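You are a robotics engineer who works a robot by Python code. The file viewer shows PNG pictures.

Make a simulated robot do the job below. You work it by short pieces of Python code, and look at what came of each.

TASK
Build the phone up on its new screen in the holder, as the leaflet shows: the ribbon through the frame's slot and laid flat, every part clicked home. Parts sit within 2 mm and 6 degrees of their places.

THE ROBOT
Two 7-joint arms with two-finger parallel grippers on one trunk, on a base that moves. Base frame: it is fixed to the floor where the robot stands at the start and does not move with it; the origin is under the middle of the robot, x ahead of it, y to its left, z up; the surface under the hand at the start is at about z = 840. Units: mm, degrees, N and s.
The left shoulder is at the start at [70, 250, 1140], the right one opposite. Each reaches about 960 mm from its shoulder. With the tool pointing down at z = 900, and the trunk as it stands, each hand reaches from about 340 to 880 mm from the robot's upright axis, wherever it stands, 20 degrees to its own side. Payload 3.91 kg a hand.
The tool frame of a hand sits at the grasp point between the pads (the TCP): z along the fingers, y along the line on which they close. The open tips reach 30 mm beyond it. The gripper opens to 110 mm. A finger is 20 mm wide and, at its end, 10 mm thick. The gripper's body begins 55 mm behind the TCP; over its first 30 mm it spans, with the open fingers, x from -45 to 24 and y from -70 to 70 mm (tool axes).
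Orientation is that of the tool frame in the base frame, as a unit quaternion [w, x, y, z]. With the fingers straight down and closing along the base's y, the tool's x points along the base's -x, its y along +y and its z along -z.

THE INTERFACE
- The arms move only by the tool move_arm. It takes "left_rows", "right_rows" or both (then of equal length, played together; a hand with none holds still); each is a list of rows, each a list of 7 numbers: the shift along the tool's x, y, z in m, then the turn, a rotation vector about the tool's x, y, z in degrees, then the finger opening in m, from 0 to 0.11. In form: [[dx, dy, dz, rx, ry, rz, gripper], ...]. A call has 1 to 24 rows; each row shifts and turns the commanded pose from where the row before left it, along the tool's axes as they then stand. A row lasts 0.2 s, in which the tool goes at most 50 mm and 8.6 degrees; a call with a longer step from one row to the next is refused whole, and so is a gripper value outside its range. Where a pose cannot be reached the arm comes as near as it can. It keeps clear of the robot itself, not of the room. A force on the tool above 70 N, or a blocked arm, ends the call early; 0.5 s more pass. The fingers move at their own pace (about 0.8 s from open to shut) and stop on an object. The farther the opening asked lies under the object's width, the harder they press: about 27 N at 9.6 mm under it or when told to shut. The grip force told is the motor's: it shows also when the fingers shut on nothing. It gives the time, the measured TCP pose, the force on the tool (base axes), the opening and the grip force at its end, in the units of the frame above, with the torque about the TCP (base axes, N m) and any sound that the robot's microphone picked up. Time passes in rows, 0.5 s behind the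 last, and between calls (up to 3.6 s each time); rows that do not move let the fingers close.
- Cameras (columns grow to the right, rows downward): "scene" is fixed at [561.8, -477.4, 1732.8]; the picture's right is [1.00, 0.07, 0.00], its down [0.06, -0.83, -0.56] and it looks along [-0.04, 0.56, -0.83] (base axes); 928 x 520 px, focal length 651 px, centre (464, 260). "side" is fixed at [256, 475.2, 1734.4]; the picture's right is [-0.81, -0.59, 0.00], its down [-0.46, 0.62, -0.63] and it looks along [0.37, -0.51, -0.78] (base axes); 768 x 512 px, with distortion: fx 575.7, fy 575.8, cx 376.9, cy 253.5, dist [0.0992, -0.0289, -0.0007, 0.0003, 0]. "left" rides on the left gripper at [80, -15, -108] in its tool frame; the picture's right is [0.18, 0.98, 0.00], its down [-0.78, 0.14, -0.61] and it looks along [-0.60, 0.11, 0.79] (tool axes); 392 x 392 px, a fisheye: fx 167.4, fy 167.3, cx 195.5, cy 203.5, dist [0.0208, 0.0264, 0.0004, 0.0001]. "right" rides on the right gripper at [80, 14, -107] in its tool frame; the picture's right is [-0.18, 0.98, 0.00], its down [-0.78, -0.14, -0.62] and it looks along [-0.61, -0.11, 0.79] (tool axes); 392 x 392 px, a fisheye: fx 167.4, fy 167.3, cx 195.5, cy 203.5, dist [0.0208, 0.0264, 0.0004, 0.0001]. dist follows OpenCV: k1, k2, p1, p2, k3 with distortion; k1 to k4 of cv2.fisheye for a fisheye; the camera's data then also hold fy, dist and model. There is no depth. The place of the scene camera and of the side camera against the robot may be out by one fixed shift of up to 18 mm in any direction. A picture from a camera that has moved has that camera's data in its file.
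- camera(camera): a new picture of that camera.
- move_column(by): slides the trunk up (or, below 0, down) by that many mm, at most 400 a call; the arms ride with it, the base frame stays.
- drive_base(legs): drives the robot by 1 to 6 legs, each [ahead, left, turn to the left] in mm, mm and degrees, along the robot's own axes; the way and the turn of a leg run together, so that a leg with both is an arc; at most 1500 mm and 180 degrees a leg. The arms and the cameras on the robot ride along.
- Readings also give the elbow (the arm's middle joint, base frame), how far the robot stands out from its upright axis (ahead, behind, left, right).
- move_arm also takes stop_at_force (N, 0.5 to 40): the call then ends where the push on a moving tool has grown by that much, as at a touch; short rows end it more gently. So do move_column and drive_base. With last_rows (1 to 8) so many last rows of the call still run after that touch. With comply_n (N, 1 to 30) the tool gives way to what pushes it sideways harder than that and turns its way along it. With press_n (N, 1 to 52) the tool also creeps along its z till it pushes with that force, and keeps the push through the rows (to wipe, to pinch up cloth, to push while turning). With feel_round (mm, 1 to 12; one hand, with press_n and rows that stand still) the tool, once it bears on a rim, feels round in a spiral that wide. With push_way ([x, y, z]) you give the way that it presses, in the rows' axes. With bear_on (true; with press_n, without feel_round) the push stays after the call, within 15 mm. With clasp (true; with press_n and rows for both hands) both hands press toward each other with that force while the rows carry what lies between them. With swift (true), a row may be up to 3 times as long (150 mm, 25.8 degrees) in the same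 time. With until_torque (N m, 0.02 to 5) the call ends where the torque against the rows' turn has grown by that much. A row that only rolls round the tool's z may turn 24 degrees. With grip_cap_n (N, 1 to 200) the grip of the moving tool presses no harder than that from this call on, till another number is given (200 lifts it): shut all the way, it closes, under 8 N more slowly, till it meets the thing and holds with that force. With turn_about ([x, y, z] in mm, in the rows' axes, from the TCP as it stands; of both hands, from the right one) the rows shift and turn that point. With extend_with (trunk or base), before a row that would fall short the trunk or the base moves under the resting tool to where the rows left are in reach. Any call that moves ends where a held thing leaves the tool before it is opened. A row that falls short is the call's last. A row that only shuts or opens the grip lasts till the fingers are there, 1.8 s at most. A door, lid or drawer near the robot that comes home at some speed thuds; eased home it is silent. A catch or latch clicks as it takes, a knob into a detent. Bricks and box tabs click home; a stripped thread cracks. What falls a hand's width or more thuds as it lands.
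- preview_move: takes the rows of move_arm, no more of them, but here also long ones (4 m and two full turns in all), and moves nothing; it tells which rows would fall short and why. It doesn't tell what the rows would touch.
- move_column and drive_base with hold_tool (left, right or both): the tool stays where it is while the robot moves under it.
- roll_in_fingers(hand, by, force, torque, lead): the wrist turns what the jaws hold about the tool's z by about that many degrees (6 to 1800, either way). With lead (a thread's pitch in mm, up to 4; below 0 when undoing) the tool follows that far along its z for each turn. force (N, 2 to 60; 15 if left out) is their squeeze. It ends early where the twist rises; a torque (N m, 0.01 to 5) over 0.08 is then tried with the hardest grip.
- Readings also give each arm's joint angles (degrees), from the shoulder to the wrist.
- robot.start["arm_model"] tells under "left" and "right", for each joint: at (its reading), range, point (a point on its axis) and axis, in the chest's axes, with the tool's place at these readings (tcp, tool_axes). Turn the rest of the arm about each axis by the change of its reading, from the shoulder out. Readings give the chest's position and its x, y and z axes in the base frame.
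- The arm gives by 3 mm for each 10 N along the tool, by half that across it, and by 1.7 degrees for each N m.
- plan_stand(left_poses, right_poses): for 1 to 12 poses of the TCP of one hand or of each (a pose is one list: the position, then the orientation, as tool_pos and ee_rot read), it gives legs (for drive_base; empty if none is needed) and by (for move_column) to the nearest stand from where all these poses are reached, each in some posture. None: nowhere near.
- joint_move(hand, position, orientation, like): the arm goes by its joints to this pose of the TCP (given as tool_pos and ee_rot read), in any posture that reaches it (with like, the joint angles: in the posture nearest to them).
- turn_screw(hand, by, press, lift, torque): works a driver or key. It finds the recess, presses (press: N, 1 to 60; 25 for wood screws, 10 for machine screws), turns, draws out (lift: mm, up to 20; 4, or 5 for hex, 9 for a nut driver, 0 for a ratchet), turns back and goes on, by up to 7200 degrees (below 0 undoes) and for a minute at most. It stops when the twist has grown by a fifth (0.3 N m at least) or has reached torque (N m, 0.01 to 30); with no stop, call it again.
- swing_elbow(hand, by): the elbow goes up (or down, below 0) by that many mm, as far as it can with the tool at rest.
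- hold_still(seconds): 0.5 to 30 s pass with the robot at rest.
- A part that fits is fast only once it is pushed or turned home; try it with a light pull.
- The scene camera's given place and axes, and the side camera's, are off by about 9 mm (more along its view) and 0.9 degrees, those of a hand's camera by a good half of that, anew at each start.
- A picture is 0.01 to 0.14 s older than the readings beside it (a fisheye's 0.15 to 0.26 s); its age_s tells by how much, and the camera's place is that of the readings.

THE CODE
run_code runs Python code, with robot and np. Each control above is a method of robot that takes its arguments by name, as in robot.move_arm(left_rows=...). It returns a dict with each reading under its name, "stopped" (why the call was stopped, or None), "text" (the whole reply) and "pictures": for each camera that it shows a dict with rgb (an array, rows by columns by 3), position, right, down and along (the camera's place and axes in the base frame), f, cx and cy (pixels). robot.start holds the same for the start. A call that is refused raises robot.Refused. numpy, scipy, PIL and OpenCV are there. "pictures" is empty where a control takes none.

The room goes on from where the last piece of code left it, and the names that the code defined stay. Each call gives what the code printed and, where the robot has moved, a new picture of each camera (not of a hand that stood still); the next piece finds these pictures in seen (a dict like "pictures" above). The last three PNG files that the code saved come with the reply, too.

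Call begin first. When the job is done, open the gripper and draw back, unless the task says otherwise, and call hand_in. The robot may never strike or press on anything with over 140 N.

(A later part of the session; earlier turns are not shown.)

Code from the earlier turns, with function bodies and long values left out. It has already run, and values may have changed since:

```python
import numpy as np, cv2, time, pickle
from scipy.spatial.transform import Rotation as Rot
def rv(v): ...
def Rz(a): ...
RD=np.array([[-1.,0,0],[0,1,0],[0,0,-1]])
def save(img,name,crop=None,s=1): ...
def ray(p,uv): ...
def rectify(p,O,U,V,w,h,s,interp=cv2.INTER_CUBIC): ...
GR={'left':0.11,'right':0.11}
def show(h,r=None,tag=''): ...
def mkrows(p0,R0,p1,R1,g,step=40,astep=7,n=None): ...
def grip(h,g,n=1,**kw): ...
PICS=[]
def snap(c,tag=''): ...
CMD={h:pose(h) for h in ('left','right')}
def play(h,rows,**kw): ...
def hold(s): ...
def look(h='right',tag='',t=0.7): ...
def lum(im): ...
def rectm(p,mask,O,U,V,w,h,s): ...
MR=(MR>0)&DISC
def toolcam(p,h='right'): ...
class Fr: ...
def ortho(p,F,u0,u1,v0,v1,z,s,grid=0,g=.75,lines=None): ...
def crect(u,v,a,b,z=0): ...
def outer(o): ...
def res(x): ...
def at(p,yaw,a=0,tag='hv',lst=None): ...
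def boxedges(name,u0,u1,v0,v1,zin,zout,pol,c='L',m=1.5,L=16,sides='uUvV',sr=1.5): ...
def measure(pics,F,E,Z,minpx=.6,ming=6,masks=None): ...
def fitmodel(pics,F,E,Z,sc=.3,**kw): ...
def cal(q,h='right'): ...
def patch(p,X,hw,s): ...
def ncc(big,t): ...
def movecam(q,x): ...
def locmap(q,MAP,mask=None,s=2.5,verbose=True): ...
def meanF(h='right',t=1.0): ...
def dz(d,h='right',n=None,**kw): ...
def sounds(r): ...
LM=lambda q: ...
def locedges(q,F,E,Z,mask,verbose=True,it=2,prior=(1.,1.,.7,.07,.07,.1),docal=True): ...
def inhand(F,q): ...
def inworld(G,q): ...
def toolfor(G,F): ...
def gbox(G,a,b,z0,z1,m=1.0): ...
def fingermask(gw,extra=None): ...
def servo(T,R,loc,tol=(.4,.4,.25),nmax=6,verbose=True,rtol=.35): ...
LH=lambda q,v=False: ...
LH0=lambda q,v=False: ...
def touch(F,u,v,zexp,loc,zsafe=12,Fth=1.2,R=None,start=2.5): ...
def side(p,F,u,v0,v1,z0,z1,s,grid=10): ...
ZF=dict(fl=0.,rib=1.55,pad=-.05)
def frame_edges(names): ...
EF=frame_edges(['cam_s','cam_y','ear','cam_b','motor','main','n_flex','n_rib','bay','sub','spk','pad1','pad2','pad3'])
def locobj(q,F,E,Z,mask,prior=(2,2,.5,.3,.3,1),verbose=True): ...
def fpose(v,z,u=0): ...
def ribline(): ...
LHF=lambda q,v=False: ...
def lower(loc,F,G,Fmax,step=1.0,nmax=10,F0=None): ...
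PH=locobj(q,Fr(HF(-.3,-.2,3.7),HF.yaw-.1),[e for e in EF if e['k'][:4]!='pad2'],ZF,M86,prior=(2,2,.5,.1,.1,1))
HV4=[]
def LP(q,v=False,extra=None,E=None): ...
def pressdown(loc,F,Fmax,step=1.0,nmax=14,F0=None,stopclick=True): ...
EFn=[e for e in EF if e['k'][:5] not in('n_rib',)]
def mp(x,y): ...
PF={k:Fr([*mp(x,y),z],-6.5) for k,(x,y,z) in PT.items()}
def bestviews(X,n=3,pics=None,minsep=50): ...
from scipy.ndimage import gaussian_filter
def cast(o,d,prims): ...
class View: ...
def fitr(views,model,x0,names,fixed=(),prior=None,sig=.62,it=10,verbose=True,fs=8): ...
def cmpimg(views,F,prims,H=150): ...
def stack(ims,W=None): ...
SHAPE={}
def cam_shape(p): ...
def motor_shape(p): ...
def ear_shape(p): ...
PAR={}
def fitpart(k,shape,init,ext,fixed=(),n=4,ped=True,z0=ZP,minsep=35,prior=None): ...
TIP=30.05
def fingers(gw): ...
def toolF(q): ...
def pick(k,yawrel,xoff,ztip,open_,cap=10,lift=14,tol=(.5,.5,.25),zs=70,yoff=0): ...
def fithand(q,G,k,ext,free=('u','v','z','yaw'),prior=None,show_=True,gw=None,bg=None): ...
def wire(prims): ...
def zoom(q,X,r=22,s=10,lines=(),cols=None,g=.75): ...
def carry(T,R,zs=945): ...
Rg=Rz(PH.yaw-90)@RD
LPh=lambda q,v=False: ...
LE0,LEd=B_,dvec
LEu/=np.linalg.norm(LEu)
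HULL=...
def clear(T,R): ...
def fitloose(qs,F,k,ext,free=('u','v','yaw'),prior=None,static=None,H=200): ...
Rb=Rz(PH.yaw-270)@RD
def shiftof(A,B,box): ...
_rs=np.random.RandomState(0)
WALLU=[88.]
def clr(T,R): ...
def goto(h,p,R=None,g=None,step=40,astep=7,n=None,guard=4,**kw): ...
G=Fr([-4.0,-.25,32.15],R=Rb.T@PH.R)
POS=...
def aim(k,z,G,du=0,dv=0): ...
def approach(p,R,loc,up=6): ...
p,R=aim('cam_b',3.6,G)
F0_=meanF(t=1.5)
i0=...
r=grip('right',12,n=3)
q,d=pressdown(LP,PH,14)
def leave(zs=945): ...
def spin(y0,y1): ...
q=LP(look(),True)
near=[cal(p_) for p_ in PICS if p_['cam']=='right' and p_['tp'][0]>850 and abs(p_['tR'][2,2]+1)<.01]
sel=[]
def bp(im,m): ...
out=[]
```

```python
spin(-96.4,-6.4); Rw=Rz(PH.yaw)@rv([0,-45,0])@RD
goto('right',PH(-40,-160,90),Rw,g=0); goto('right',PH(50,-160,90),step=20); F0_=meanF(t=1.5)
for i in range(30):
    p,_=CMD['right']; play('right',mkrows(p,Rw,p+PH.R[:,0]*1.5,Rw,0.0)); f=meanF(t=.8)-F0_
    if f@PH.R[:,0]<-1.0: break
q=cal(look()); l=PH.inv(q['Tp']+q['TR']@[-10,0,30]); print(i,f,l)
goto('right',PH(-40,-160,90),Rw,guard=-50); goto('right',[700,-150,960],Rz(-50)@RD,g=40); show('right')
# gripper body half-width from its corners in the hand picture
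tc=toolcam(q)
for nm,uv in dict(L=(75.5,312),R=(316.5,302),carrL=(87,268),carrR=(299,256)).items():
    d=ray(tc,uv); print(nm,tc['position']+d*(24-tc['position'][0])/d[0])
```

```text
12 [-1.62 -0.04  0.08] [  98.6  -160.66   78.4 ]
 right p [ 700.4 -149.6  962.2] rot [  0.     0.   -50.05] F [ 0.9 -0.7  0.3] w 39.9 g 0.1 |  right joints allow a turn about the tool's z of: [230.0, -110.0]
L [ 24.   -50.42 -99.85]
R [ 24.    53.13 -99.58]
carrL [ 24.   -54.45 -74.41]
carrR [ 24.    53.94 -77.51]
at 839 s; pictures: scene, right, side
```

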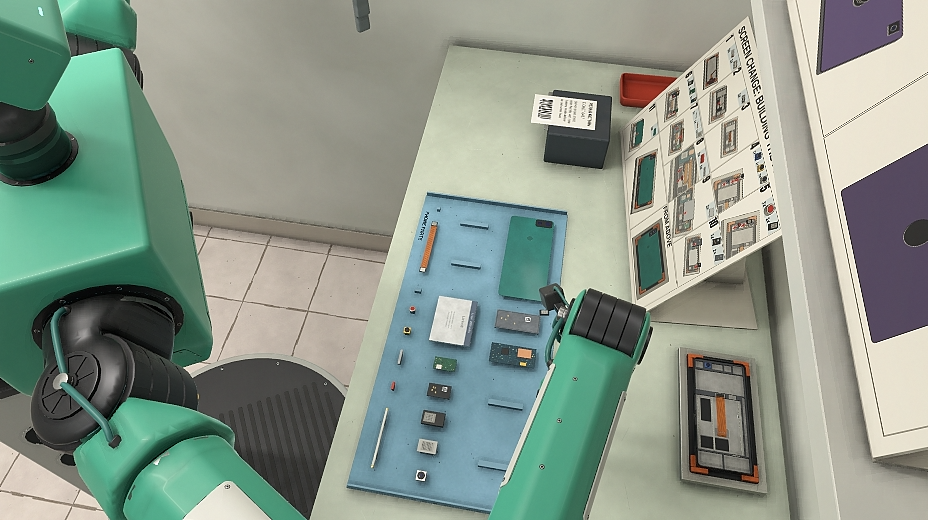

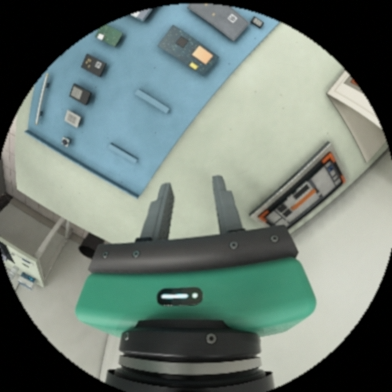

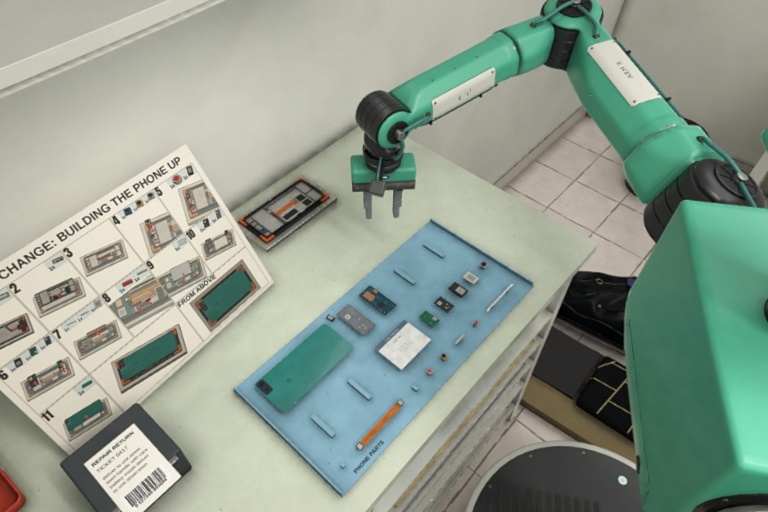

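```python
WALLU[0]=97.
def mkhull(hw):
    H=HULL.copy(); H[8:16,1]=np.sign(H[8:16,1])*hw; return np.vstack([np.vstack([g,_rs.dirichlet(np.ones(len(g))*.15,500)@g]) for g in (H[:8],H[8:16],H[16:])])
HPs={0:mkhull(57),1:mkhull(70)}
def clr(T,R):
    HP=HPs[int(GR['right']>.08)]; Q=np.vstack([np.array(T)+HP@R.T,np.array(T)-190*R[:,2]]); r=np.r_[np.zeros(len(HP)),61]; W=PH.inv(Q)[:,0]+r; Q=Q-LE0
    a=np.clip(Q@LEd,0,310); b=np.clip(Q@LEu,0,420); return (np.linalg.norm(Q-a[:,None]*LEd-b[:,None]*LEu,axis=1)-r).min(),WALLU[0]-W.max()
def enter(T,R,zs=945,zlow=16):
    """from the mat to TCP position T (raised to zlow above the floor) over the phone"""
    p,R0=CMD['right']
    if p[2]<zs-1: goto('right',[p[0],p[1],zs],step=20)
    goto('right',[*PH(-170,-40,0)[:2],zs],step=30)
    if not np.allclose(R,R0,atol=.02): goto('right',CMD['right'][0],R)
    l=PH.inv(T); z=max(l[2],TIP+zlow)
    goto('right',[*PH(min(l[0],5),min(l[1],0),0)[:2],zs],R,step=30); goto('right',PH(min(l[0],5),min(l[1],0),z),step=15); goto('right',PH(l[0],l[1],z),step=15)
PF['cam_y']=Fr([463.62,0.29,851.2],-6.5); PAR['cam_y'].update(h=3.4,H=4.9)
G,q0,q1=pick('cam_y',-90,4.5,2.2,18)
G=Fr([G.o[0],-.25,G.o[2]],R=G.R); G1,i1=fithand(q1,G,'cam_y',(10,10,0,4.9),prior={'yaw':1}); print(G1.o)
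W=inworld(G1,q1); save(np.hstack([zoom(q0,PF['cam_y'].o,20),zoom(q1,W.o,20,lines=[W(l) for l in wire(SHAPE['cam_y'](PAR['cam_y']))]),i1]),'a.png')
```

```text
above [ 0.15 -1.12 -5.07]
  servo 0 err [-0.14  0.16  0.57] rot [-0.07 -0.2  -0.03]
  servo 1 err [ 0.6  -0.64 -0.24] rot [-0.08 -0.19 -0.03]
  servo 2 err [-0.13  0.43 -0.63] rot [-0.06 -0.2  -0.03]
  servo 3 err [ 0.29 -0.46  0.02] rot [-0.08 -0.19 -0.04]
 right p [463.5  -4.4 883.8] rot [  0.13  -0.26 -96.81] F [ 0.  -1.2 -0.2] w 9.6 g 16.4 |  
G [ 4.44  0.51 32.52] tips above bottom 2.4669971023980857
 right p [462.6  -4.6 898.6] rot [  0.13  -0.26 -96.81] F [ 0.3 -0.3 -0.1] w 9.6 g 15.7 |  
 fit rms 4.2 {'u': 0.05, 'v': 0.21, 'z': 0.0, 'yaw': -0.04}
[ 4.65 -0.2  32.51]
at 855 s; pictures: scene, right, side, a.png
```

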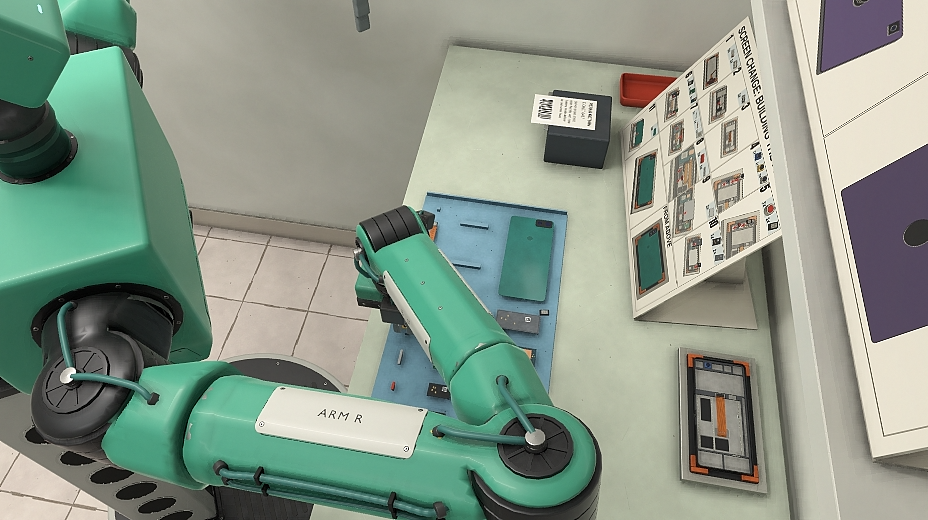

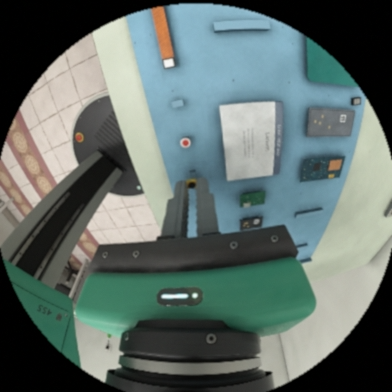

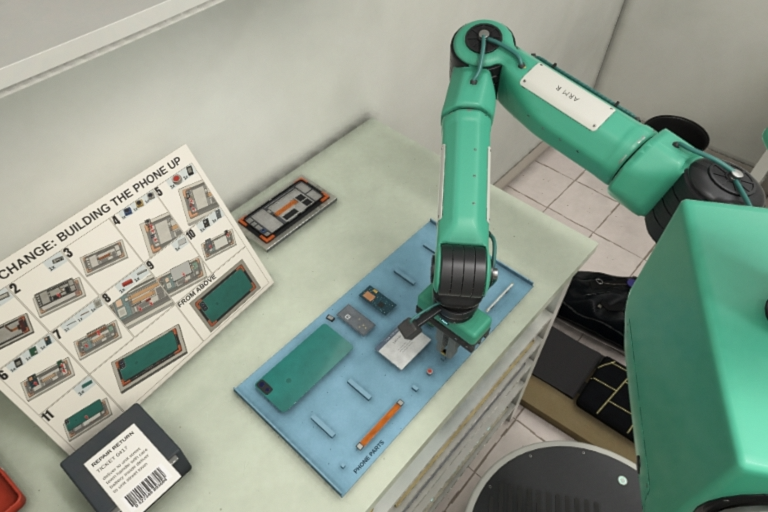

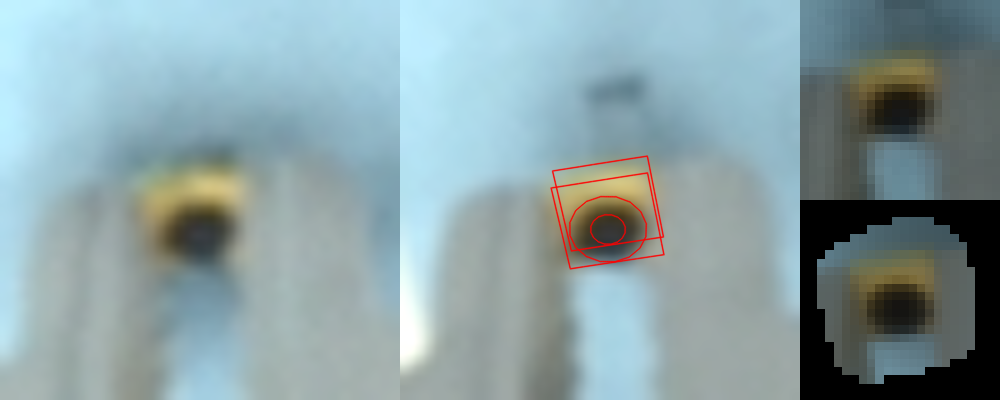

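```python
def setE(*drop):
    global EFn
    EFn=[e for e in EF if e['k'].split('.')[0] not in drop]
setE('n_rib','cam_b')
G=Fr([4.55,-.25,32.5],R=Rg.T@PH.R)
p,R=aim('cam_y',3.6,G); enter(p,R); print(clr(*CMD['right']))
approach(p,R,LPh,up=3); q=servo(p,R,LPh,tol=(.25,.25,.8),rtol=.6,nmax=8); print(q['nres'])
ROW=[crect(*POS['cam_b'],8.5,8.5),crect(*POS['motor'],10.6,10.6),crect(*POS['ear'],15.4,9.5),crect(*POS['cam_y'],10.6,10.6),crect(*POS['cam_s'],13.6,13.6)]
F0_=meanF(t=1.5); i0=ortho(q,PH,-37,37,50,90,1.7,10,5,lines=ROW)
def lower(loc,F,G,Fmax,step=1.0,nmax=10,F0=None):
    F0=meanF(t=1.5) if F0 is None else F0; d=0
    for i in range(nmax):
        r=dz(-step); d+=step; s=sounds(r); r2=hold(.8); f=np.array(r2['right_mean force'])-F0; s+=sounds(r2)
        q=snap('right'); q['cmd']=CMD['right']; q=loc(q); W=inworld(G,q); print('  part',F.inv(W.o),'yaw %.2f'%(W.yaw-F.yaw),'F',f,'T',r2['right_wrist_torque'],s)
        if f[2]>Fmax or any('heard' in x for x in s): break
    return q,d
q,d=lower(LPh,PH,G,1.5,F0=F0_,nmax=6,step=1)
save(np.hstack([i0,ortho(q,PH,-37,37,50,90,1.7,10,5,lines=ROW)]),'a.png')
```

```text
(np.float64(19.924307293684777), np.float64(22.57785358878988))
approach [ 0.38 -0.12 -3.63]
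  servo 0 err [ 0.62 -0.61  0.24] rot [ 0.04  0.01 -0.1 ]
  servo 1 err [0.35 0.59 0.86] rot [ 0.04  0.01 -0.11]
  servo 2 err [-0.53  0.19 -0.67] rot [ 0.04  0.01 -0.1 ]
  servo 3 err [-0.91 -2.79 -0.26] rot [ 0.04  0.01 -0.09]
  servo 4 err [-0.42  2.38  0.34] rot [ 0.04  0.01 -0.1 ]
  servo 5 err [ 1.05 -2.02  0.69] rot [ 0.04  0.01 -0.1 ]
  servo 6 err [-0.69  1.44 -1.27] rot [ 0.04  0.01 -0.1 ]
  servo 7 err [ 0.33  1.06 -0.68] rot [ 0.04  0.01 -0.1 ]
(8, 0.0863450991861343)
  part [12.01 72.03  3.05] yaw 0.11 F [-0.17  0.29  0.06] T [0.01, 0.01, 0.03] []
  part [12.67 71.96  1.72] yaw 0.11 F [-0.23  0.03 -0.21] T [0.02, 0.03, 0.01] []
  part [12.11 74.72  0.21] yaw 0.09 F [ 0.62 -0.07 -0.33] T [-0.02, -0.03, 0.01] []
  part [12.69 72.38 -0.1 ] yaw 0.10 F [0.01 0.07 0.19] T [0.0, 0.01, -0.01] []
  part [12.37 72.28 -0.57] yaw 0.09 F [1.79 0.44 2.31] T [0.03, -0.05, -0.05] []
at 885 s; pictures: scene, right, side, a.png
```

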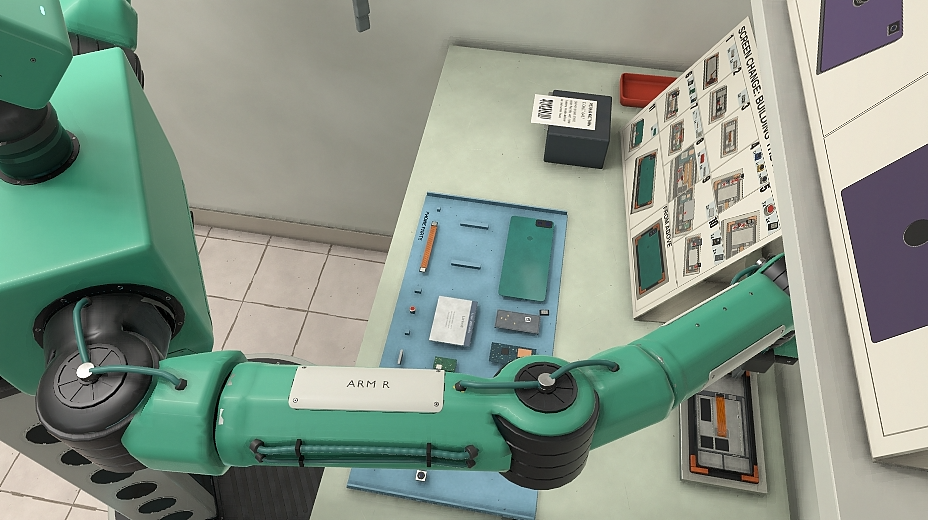

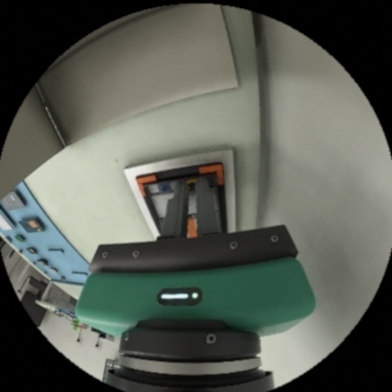

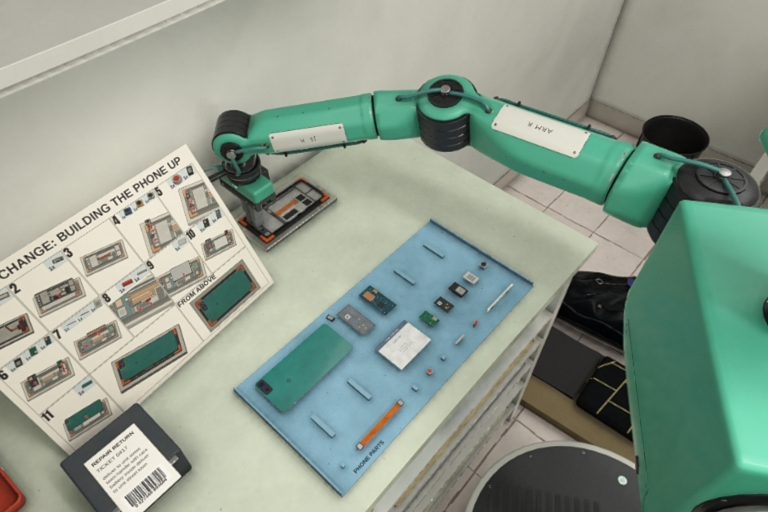

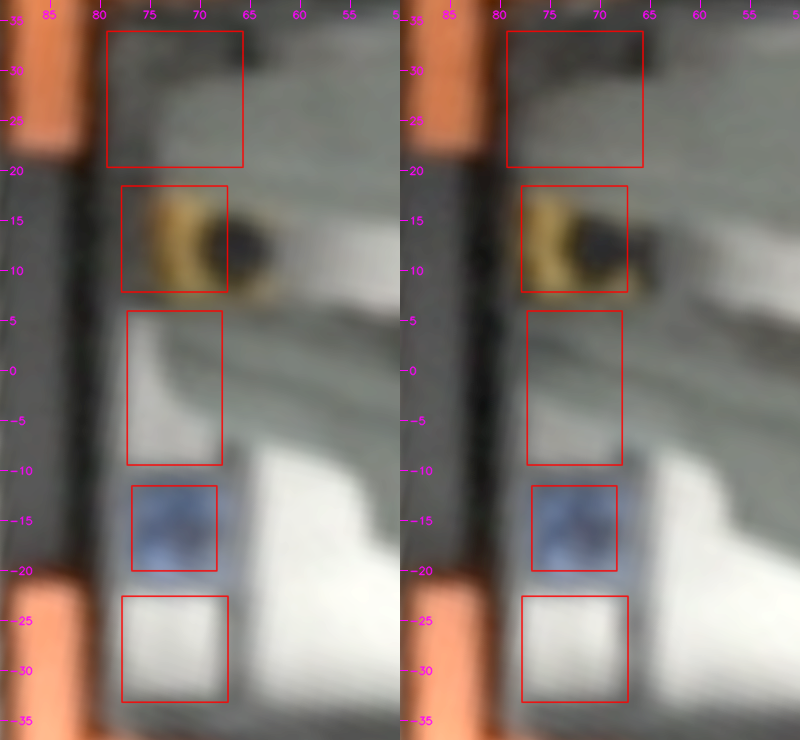

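```python
q,d=lower(LPh,PH,G,6,F0=F0_,nmax=3,step=1)
```

```text
part [12.35 72.26 -0.62] yaw 0.10 F [-0.02  0.04  2.54] T [0.0, 0.0, -0.01] []
  part [12.36 72.36 -0.56] yaw 0.25 F [-0.28 -0.23  4.17] T [0.0, 0.02, 0.0] []
  part [12.4  72.38 -0.6 ] yaw 0.25 F [-0.26 -0.65  6.02] T [0.02, 0.03, 0.02] []
at 889 s; pictures: scene, side
```

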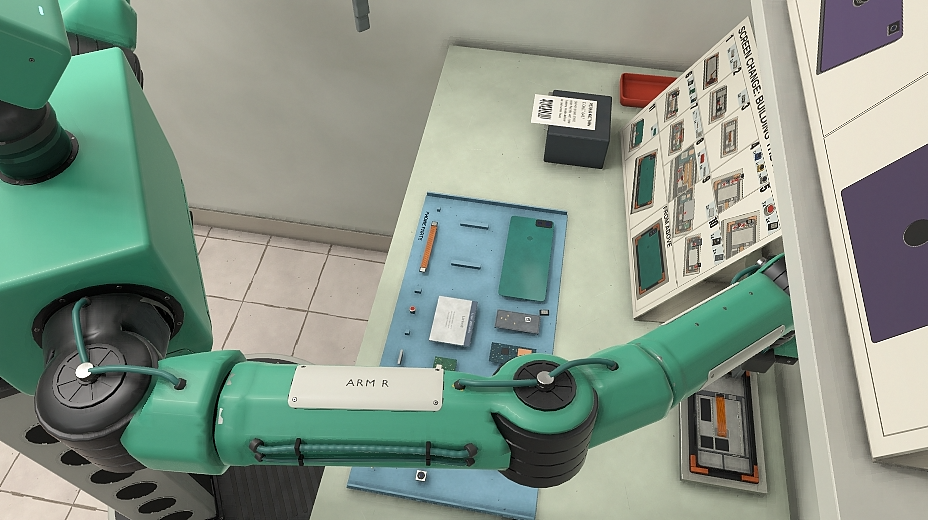

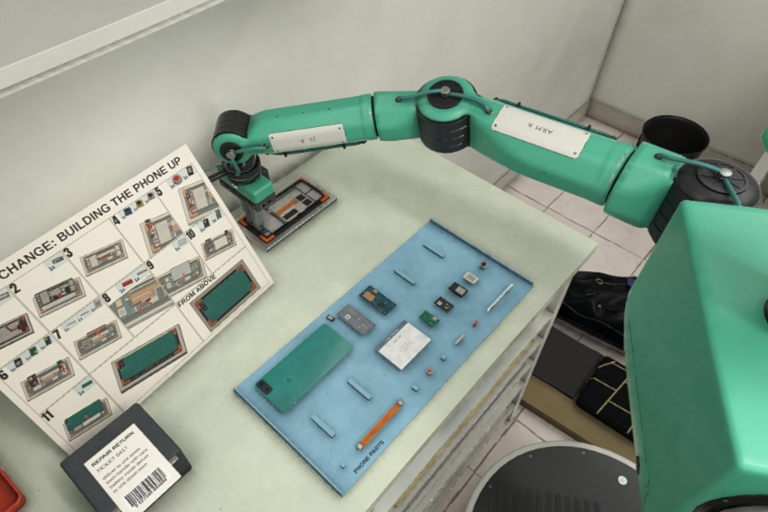

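```python
dz(3.6); r=grip('right',14,n=3); print(sounds(r)); dz(9,n=2); grip('right',0)
i_start=HV4[0]['id']
cand=[p_ for p_ in PICS[i_start:] if p_['cam']=='right' and p_['tp'][0]>840 and abs(p_['tR'][2,2]+1)<.01 and 'cmd' in p_]
sel=[]
for p_ in cand[::-1]:
    if all(np.linalg.norm(p_['position']-s_['position'])>9 for s_ in sel): sel.append(p_)
good=[]
for p_ in sel:
    c=LP(p_,extra=[((-11,11),(-6,6),(20,35))])
    if c.get('nres',(0,))[0]>=40: good.append(c)
print(len(sel),len(good))
ZF.update(hr=-2.6,hp=-3.2,ot=1.6,wt=5.3)
EHP=boxedges('hout',-45.1,45.6,-89.45,89.9,'hr','hp',-1,m=(26,26),L=12,sr=1.2)
EO=[]
for su in(-1,1):
  for sv in(-1,1):
    u=sorted([su*38+.3,su*44+.3]); v=sorted([sv*66+.2,sv*88+.2]); EO+=boxedges('o%d%d'%(su,sv),*u,*v,'ot',None,1,c='R',m=(4,1.5),sides='U' if su>0 else 'u',sr=1.3,L=8)
    u=sorted([su*22+.3,su*44+.3]); v=sorted([sv*82+.2,sv*88+.2]); EO+=boxedges('p%d%d'%(su,sv),*u,*v,'ot',None,1,c='R',m=(1.5,4),sides='V' if sv>0 else 'v',sr=1.3,L=8)
yw,Zo,out=fitmodel(good,PH,EHP,dict(hr=-2.6,hp=-3.2),sc=.02,masks=[fingermask(g_['gw']) for g_ in good])
```

```text
[]
30 20
n 411 res 0.079 yaw -6.32 {'hp': -1.65, 'hr': -2.23} {'hout.U': 45.46, 'hout.V': 89.51, 'hout.u': -44.51, 'hout.v': -89.95}
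at 892 s; pictures: scene, right, side
```

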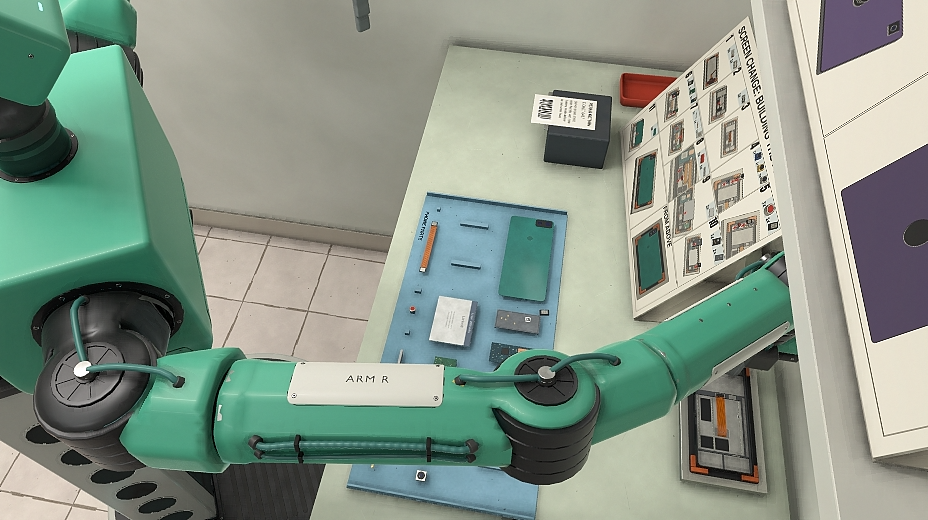

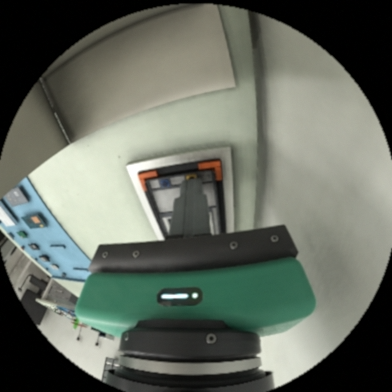

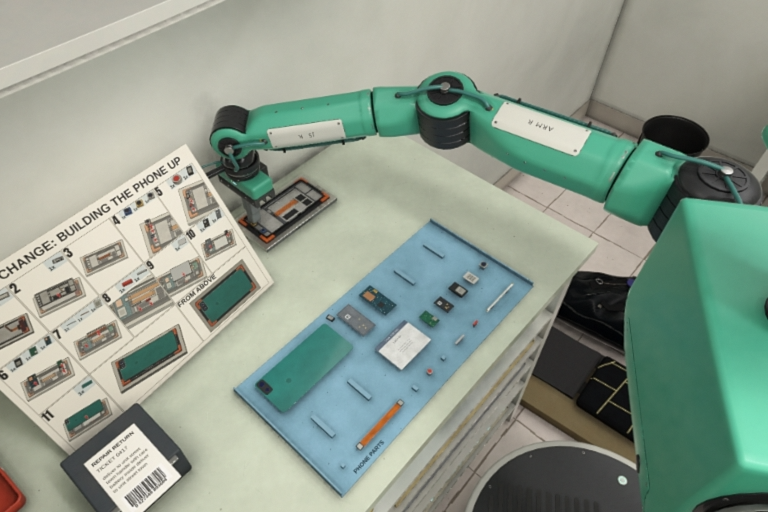

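```python
ZF.update(hr=-2.4,hp=-3.0)
O=measure(good,PH,EHP,ZF,masks=[fingermask(g_['gw']) for g_ in good]); md={}
for k in ('hout.u','hout.U','hout.v','hout.V'):
    a=np.array([(o['meas'],o['t'],o['sl']) for o in O if o['k']==k]); md[k]=np.median(a[:,0]); print(k,len(a),md[k].round(2),a[:,0].std().round(2),np.linalg.lstsq(np.c_[np.ones(len(a)),a[:,1]*np.pi/180,a[:,2]],a[:,0],rcond=None)[0])
EHP=boxedges('hout',md['hout.u'],md['hout.U'],md['hout.v'],md['hout.V'],'hr','hp',-1,m=(26,26),L=9,sr=1.2)
def setE(*drop):
    global EFn
    EFn=[e for e in EF if e['k'].split('.')[0] not in drop]+EHP
setE('n_rib','cam_b','cam_y')
for p_ in [p_ for p_ in PICS if 'cmd' in p_][-8:]: c=LPh(p_); print(PH.inv(inworld(G,c).o),c['nres'])
q=servo(PH(13.1,68,TIP+7.5),Rg,LP,tol=(.6,.8,1),rtol=.6)
q,d=pressdown(LP,PH,12); dz(d+5,n=2)
```

```text
hout.u 181 -44.57 0.21 [-44.54  -0.03  -0.22]
hout.U 171 45.48 0.26 [45.31 -0.15 -0.66]
hout.v 9 -89.95 0.07 [-89.98   0.09   0.31]
hout.V 48 89.38 0.32 [89.51  0.25 -1.2 ]
[12.19 72.37  3.6 ] (26, 0.0321480809034707)
[12.79 72.12  2.09] (25, 0.030040891286174567)
[12.43 74.73  1.  ] (16, 0.03348456227836738)
[12.75 72.48 -0.02] (24, 0.03650190320018657)
[12.48 72.33 -0.36] (23, 0.038302247460572175)
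[12.55 72.37 -0.3 ] (23, 0.041636558931363664)
[12.5  72.4  -0.32] (23, 0.04800768721920964)
[12.51 72.41 -0.37] (23, 0.036070273830656197)
  servo 0 err [-0.7  -1.55 -3.25] rot [-0.01 -0.32 -0.19]
  servo 1 err [ 0.6   2.25 -0.7 ] rot [-0.01 -0.32 -0.22]
  servo 2 err [-0.14 -1.76  0.55] rot [-0.01 -0.32 -0.2 ]
  servo 3 err [ 0.26  1.37 -0.41] rot [-0.01 -0.32 -0.23]
  servo 4 err [-0.21  0.05 -0.36] rot [-0.01 -0.32 -0.23]
  tip [13.68 67.93  6.86] F [-0.49 -0.34 -0.11] T [0.0, -0.02, -0.01] []
  tip [14.06 67.86  5.89] F [-0.06 -0.26  0.07] T [0.01, -0.01, -0.02] []
  tip [13.35 67.55  4.97] F [-0.05 -0.16  0.14] T [-0.01, -0.02, -0.01] []
  tip [13.16 68.03  5.07] F [-0.24 -0.55  2.93] T [0.01, 0.03, 0.02] ['heard: snap']
at 905 s; pictures: scene, side
```

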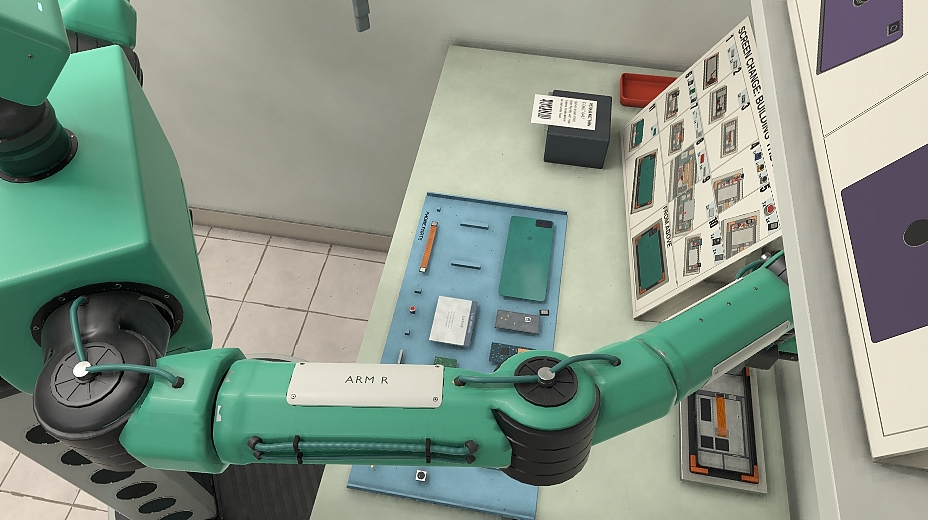

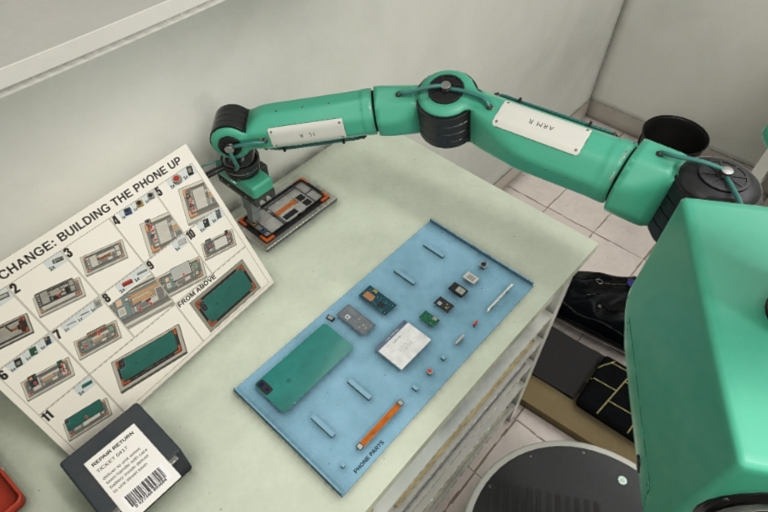

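```python
LOFF=[np.array([.4,-.8,.3])]
def LP(q,v=False,extra=None,E=None):
    c=cal(q); c=movecam(c,np.r_[LOFF[0],0,0,0]); m=fingermask(q['gw'],extra); E=E or EFn; pri=(1.2,1.2,.7,.05,.05,.1)
    best=None
    for d in ((0,0),(0,1.6),(0,-1.6),(1.6,0),(-1.6,0)):
        r=locedges(movecam(c,np.r_[d,0,0,0,0]),PH,E,ZF,m,verbose=False,prior=pri,docal=False,it=3)
        if 'O' not in r: continue
        ia=np.array([o['ia'] for o in r['O']]); okk=np.abs(r['resid'])<.25; r['nuv']=(int((okk&(ia==0)).sum()),int((okk&(ia==1)).sum()))
        sc=min(r['nuv'])*3+sum(r['nuv'])
        if best is None or sc>best[0]: best=(sc,r)
        if min(r['nuv'])>=4 and okk.mean()>.65: break
    if best is None: print('LP failed'); return c
    r=best[1]
    if min(r['nuv'])>=4: LOFF[0]=.7*LOFF[0]+.3*(r['Tp']-cal(q)['Tp'])
    else: print('   LP weak',r['nuv'])
    if v: print(' LP',PH.inv(r['Tp']),r['nuv'],'res %.3f'%r['nres'][1],'off',r['Tp']-cal(q)['Tp'])
    return r
for p_ in [p_ for p_ in PICS if 'cmd' in p_][-16:-12]: c=LPh(p_,True)
leave()
PF['cam_s']=Fr([506.27,-217.07,851.2],-6.6); PAR['cam_s'].update(h=3.8,H=5.35)
G,q0,q1=pick('cam_s',-90,3,2.6,21)
G=Fr([G.o[0],-.25,G.o[2]],R=G.R); G1,i1=fithand(q1,G,'cam_s',(13,13,0,5.4),prior={'yaw':1}); print(G1.o)
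W=inworld(G1,q1); save(np.hstack([zoom(q0,PF['cam_s'].o,20),zoom(q1,W.o,20,lines=[W(l) for l in wire(SHAPE['cam_s'](PAR['cam_s']))]),i1]),'a.png')
```

```text
LP [13.05 67.73 34.62] (18, 7) res 0.028 off [ 0.71 -0.77  0.68]
 LP [12.65 68.17 33.53] (17, 6) res 0.034 off [ 0.78 -2.2   0.81]
 LP [13.02 68.09 32.52] (18, 6) res 0.039 off [ 0.66 -0.15  0.23]
 LP [12.7  67.9  32.18] (17, 6) res 0.038 off [ 0.59 -0.23  0.21]
above [ 0.58 -0.46 -3.42]
  servo 0 err [-0.21  0.05 -0.3 ] rot [0.07 0.08 0.03]
  servo 1 err [-0.23  0.04 -0.33] rot [0.07 0.08 0.04]
  servo 2 err [-0.22  0.05 -0.29] rot [0.07 0.08 0.04]
  servo 3 err [-0.23  0.05 -0.3 ] rot [0.07 0.08 0.04]
  servo 4 err [-0.05 -0.17  0.35] rot [0.08 0.08 0.04]
  servo 5 err [ 0.1   0.57 -0.12] rot [0.09 0.09 0.06]
  servo 6 err [ 0.34 -0.66 -0.31] rot [0.09 0.08 0.07]
 right p [ 506.7 -219.4  882.9] rot [ -0.26   0.13 -96.65] F [-0.3  0.4  0.1] w 12.5 g 9.2 |  
G [ 2.42  0.66 31.98] tips above bottom 1.925773781873147
 right p [ 505.4 -220.   897.3] rot [ -0.26   0.13 -96.65] F [ 0.3  0.6 -0.4] w 12.5 g 9.0 |  
 fit rms 4.3 {'u': 0.04, 'v': 0.32, 'z': 0.0, 'yaw': -0.05}
[ 2.74 -0.21 31.97]
at 928 s; pictures: scene, right, side, a.png
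```

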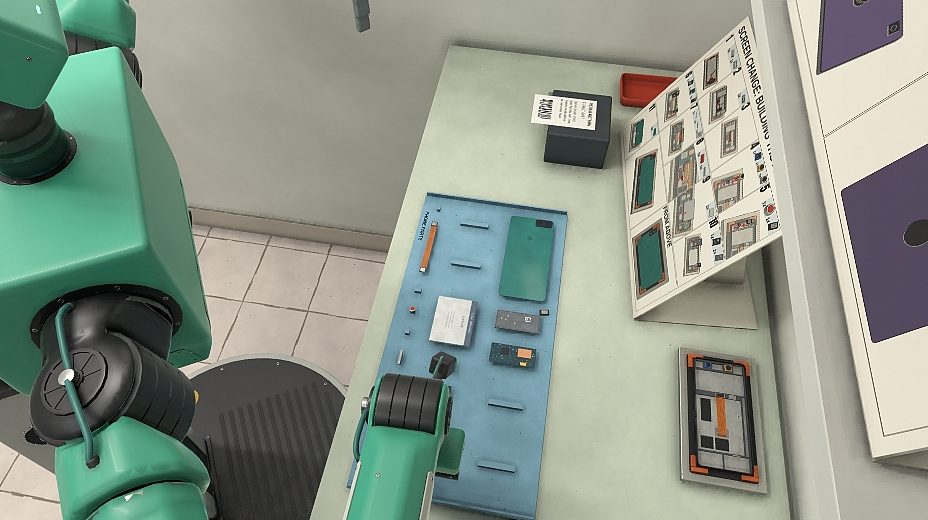

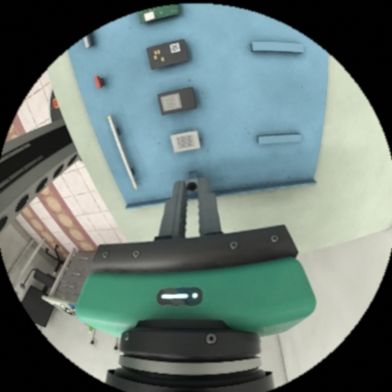

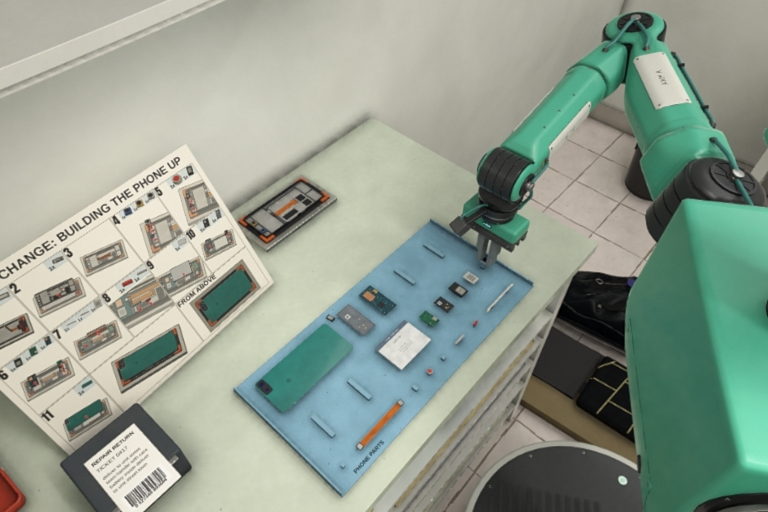

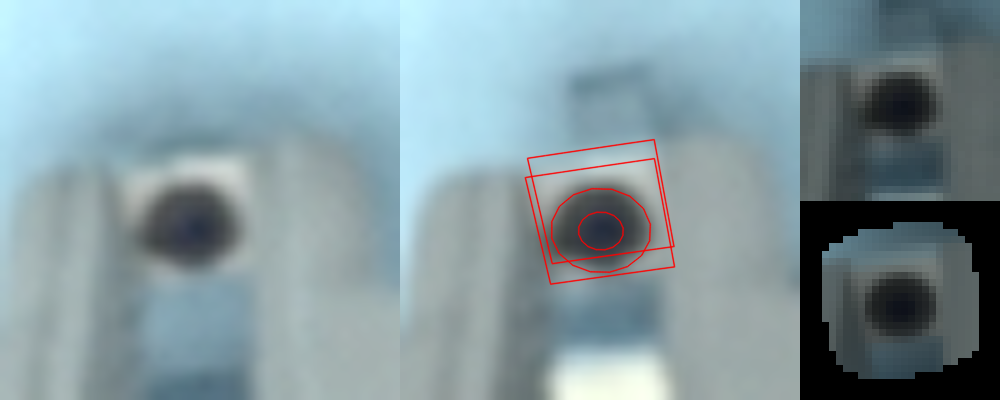

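```python
def fine(T,R,loc,tol=(.18,.18,.5),nmax=16,zmin=None):
    """settle, measure, correct; errors in tool axes"""
    T=np.array(T,float); last=None
    for i in range(nmax):
        q=loc(look(t=1.6)); e=T-q['Tp']; et=R.T@e; print('  fine',i,e,end=';')
        if (np.abs(et)<np.array(tol)).all():
            play('right',[[0,0,0,0,0,0,GR['right']]]); q=loc(look(t=1.0)); e=T-q['Tp']
            if (np.abs(R.T@e)<np.array(tol)*1.2).all(): print('\n  ok',e); return q,True
        p,Rc=CMD['right']; stuck=last is not None and np.linalg.norm(e-last)<.08; last=e
        k=np.where(np.abs(e)>1,.9,.55); tgt=p+e*(k*(.5 if stuck else 1))
        if stuck: goto('right',p+[0,0,2.0],Rc)
        goto('right',tgt,Rc)
    q=loc(look(t=1.6)); print('\n  end',T-q['Tp']); return q,False
G=Fr([2.65,-.25,31.97],R=Rg.T@PH.R)
p,R=aim('cam_s',4.2,G); enter(p,R); print(clr(*CMD['right']),meanF())
approach(p,R,LPh,up=3); q,ok=fine(p,R,LPh); print(q['nuv'],meanF(),inworld(G,q).yaw-PH.yaw)
G2,i1=fithand(q,G,'cam_s',(13,13,0,5.4),prior={'yaw':1}); print(G2.o)
save(np.hstack([ortho(q,PH,-37,45,50,90,1.7,10,5,lines=ROW),ortho(q,PH,-37,45,50,90,4.2+3.8,10,5,lines=ROW[-1:])]),'a.png')
```

```text
(np.float64(20.813690827248067), np.float64(8.608026086947092)) [-0.08 -0.1  -0.08]
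approach [ 0.46  0.52 -2.99]
  fine 0 [-0.24  0.54 -1.04];  fine 1 [-0.78 -0.55 -0.43];  fine 2 [0.5  0.43 0.12];  fine 3 [0.23 0.45 0.03];  fine 4 [ 0.03 -0.29  0.24];  fine 5 [ 0.06 -0.27  0.24];  fine 6 [-0.46 -0.27 -0.06];  fine 7 [-0.14 -0.17 -0.07];  fine 8 [-0.11 -0.16 -0.02];
  ok [-0.13 -0.17 -0.05]
(13, 10) [-0.26 -0.16  0.47] 0.04798080327442911
 fit rms 4.2 {'u': 0.32, 'v': 0.85, 'z': -0.0, 'yaw': -0.14}
[ 3.5   0.07 31.97]
at 962 s; pictures: scene, right, side, a.png
```

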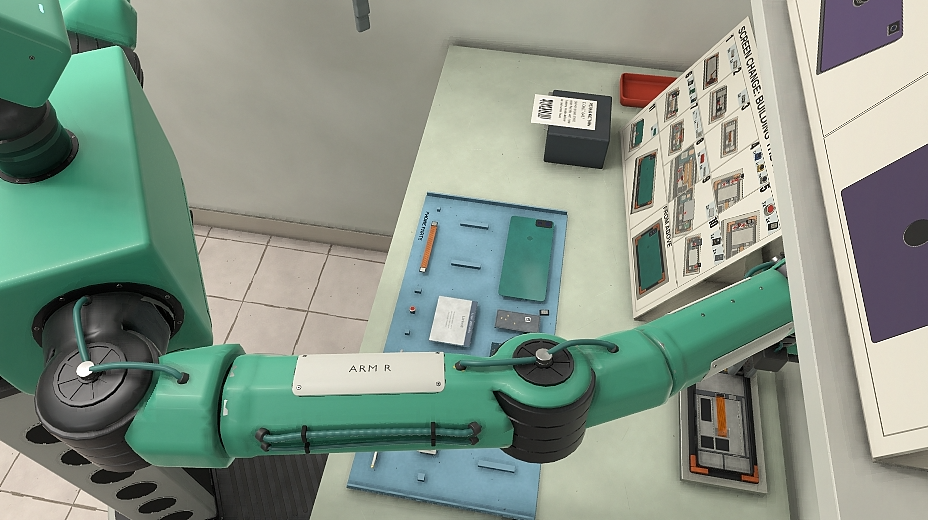

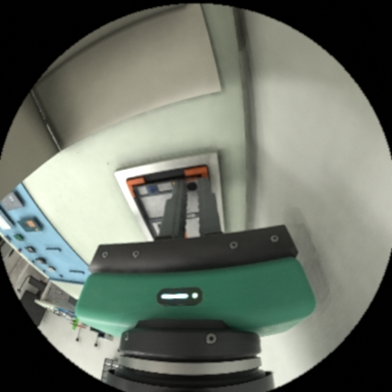

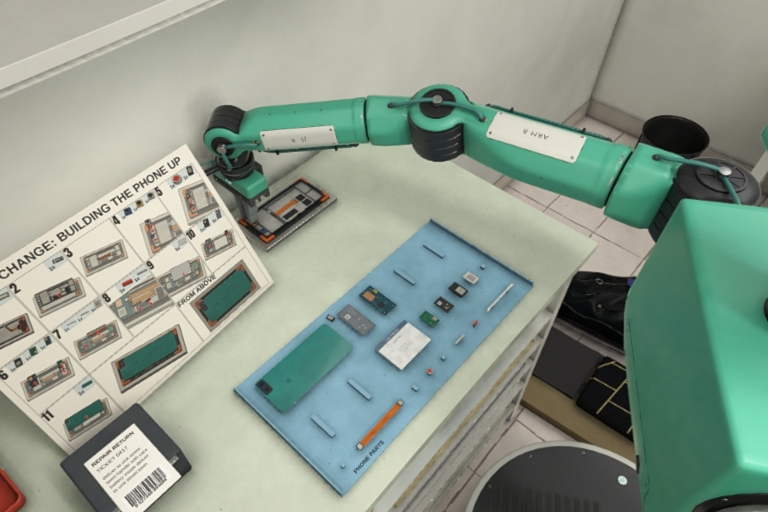

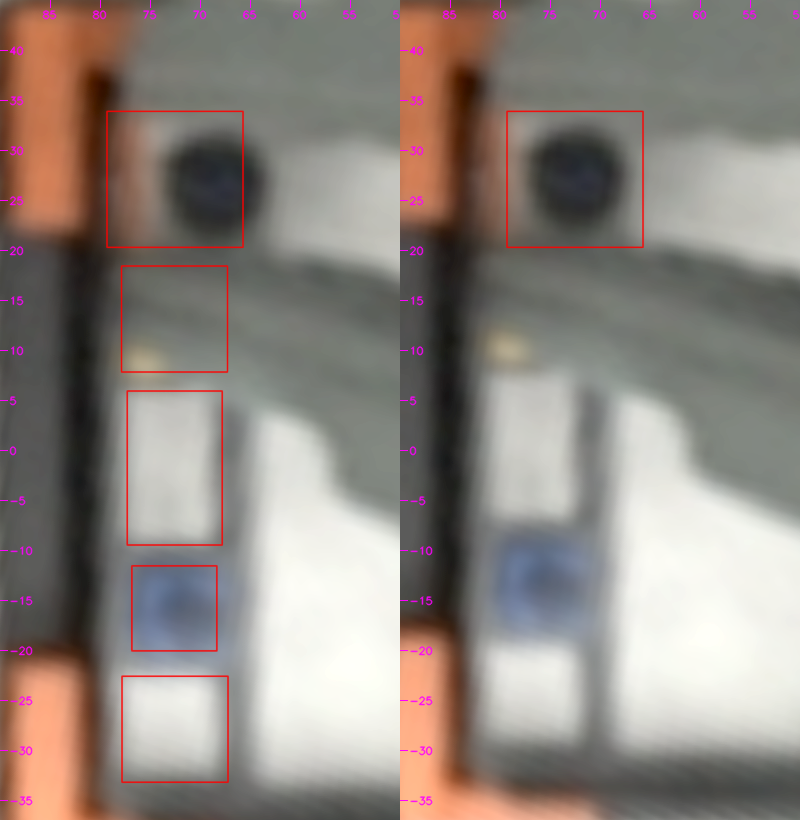

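```python
def lenspos(q,G,z):
    W=inworld(G,q); im=lum(rectify(q,W(8,8,z),-W.R[:,1],-W.R[:,0],16,16,10)); t=(np.arange(160)+.5)/10-8
    pv=im[60:100].mean(0); pu=im[:,65:105].mean(1); out=[]
    for pr in (pu,pv):
        lo=pr[60:100].min(); e=[]
        for sgn,sl in ((1,slice(0,80)),(-1,slice(80,160))):
            g=-sgn*np.gradient(gaussian_filter(pr,3)); e.append(-t[sl][np.argmax(g[sl])])
        out.append(e)
    return np.array(out).ravel()
for q_ in (q0,q1,q): print(lenspos(q_,G,4.6))
save(np.hstack([ortho(q_,inworld(G,q_),-10,10,-10,10,4.6,20,5,lines=[crect(0,0,9.9,9.9)]) for q_ in (q0,q1,q)]),'a.png')
```

```text
[ 4.45 -4.65  4.95 -4.55]
[ 4.55 -4.55  5.05 -4.55]
[ 5.05 -4.85  4.95 -4.65]
at 962 s; pictures: a.png
```

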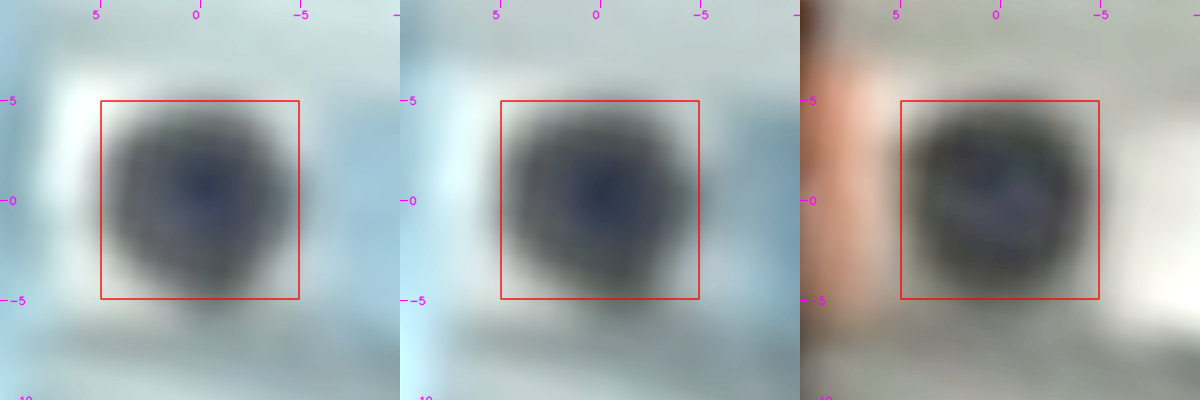

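```python
G=Fr([2.85,-.2,31.97],R=Rg.T@PH.R); p,R=aim('cam_s',4.1,G); q,ok=fine(p,R,LPh,tol=(.17,.17,.45)); print(meanF())
if ok:
    r=grip('right',17,n=3); print(sounds(r)); qr=LP(look(),True); dz(6,n=2); grip('right',40); p_,_=CMD['right']; goto('right',p_+Rz(PH.yaw)@[-2,-22,0],step=10); q=LP(look(),True)
    Fn,i1=fitloose([q],Fr(PH(*POS['cam_s'],0),PH.yaw),'cam_s',(13,13,0,5.4)); print(PH.inv(Fn.o))
    save(np.hstack([ortho(qr,PH,-37,45,50,90,3.8,10,5,lines=ROW[-1:]),ortho(q,PH,-37,45,50,90,3.8,10,5,lines=ROW)]),'a.png')
```

```text
fine 0 [-0.22 -0.37 -0.17];  fine 1 [ 1.21 -0.2  -0.17];  fine 2 [2.2  1.46 2.67];  fine 3 [-1.38 -0.46 -0.18];  fine 4 [ 0.08 -0.28  0.17];  fine 5 [-0.05 -0.32 -0.04];  fine 6 [-0.05 -0.32 -0.04];  fine 7 [ 0.42 -0.11 -0.38];  fine 8 [-0.1   0.01 -0.07];
  ok [-0.17 -0.09 -0.15]
[ 0.08  0.07 -0.26]
[]
 LP [26.91 69.62 35.61] (12, 9) res 0.074 off [-0.51 -2.14 -0.97]
 LP [25.95 48.11 42.92] (16, 11) res 0.086 off [ 0.83 -1.07  0.44]
 fit rms 12.3 {'u': 0.59, 'v': -0.03, 'yaw': 0.67}
[27.66 72.47 -0.  ]
at 988 s; pictures: scene, right, side, a.png
```

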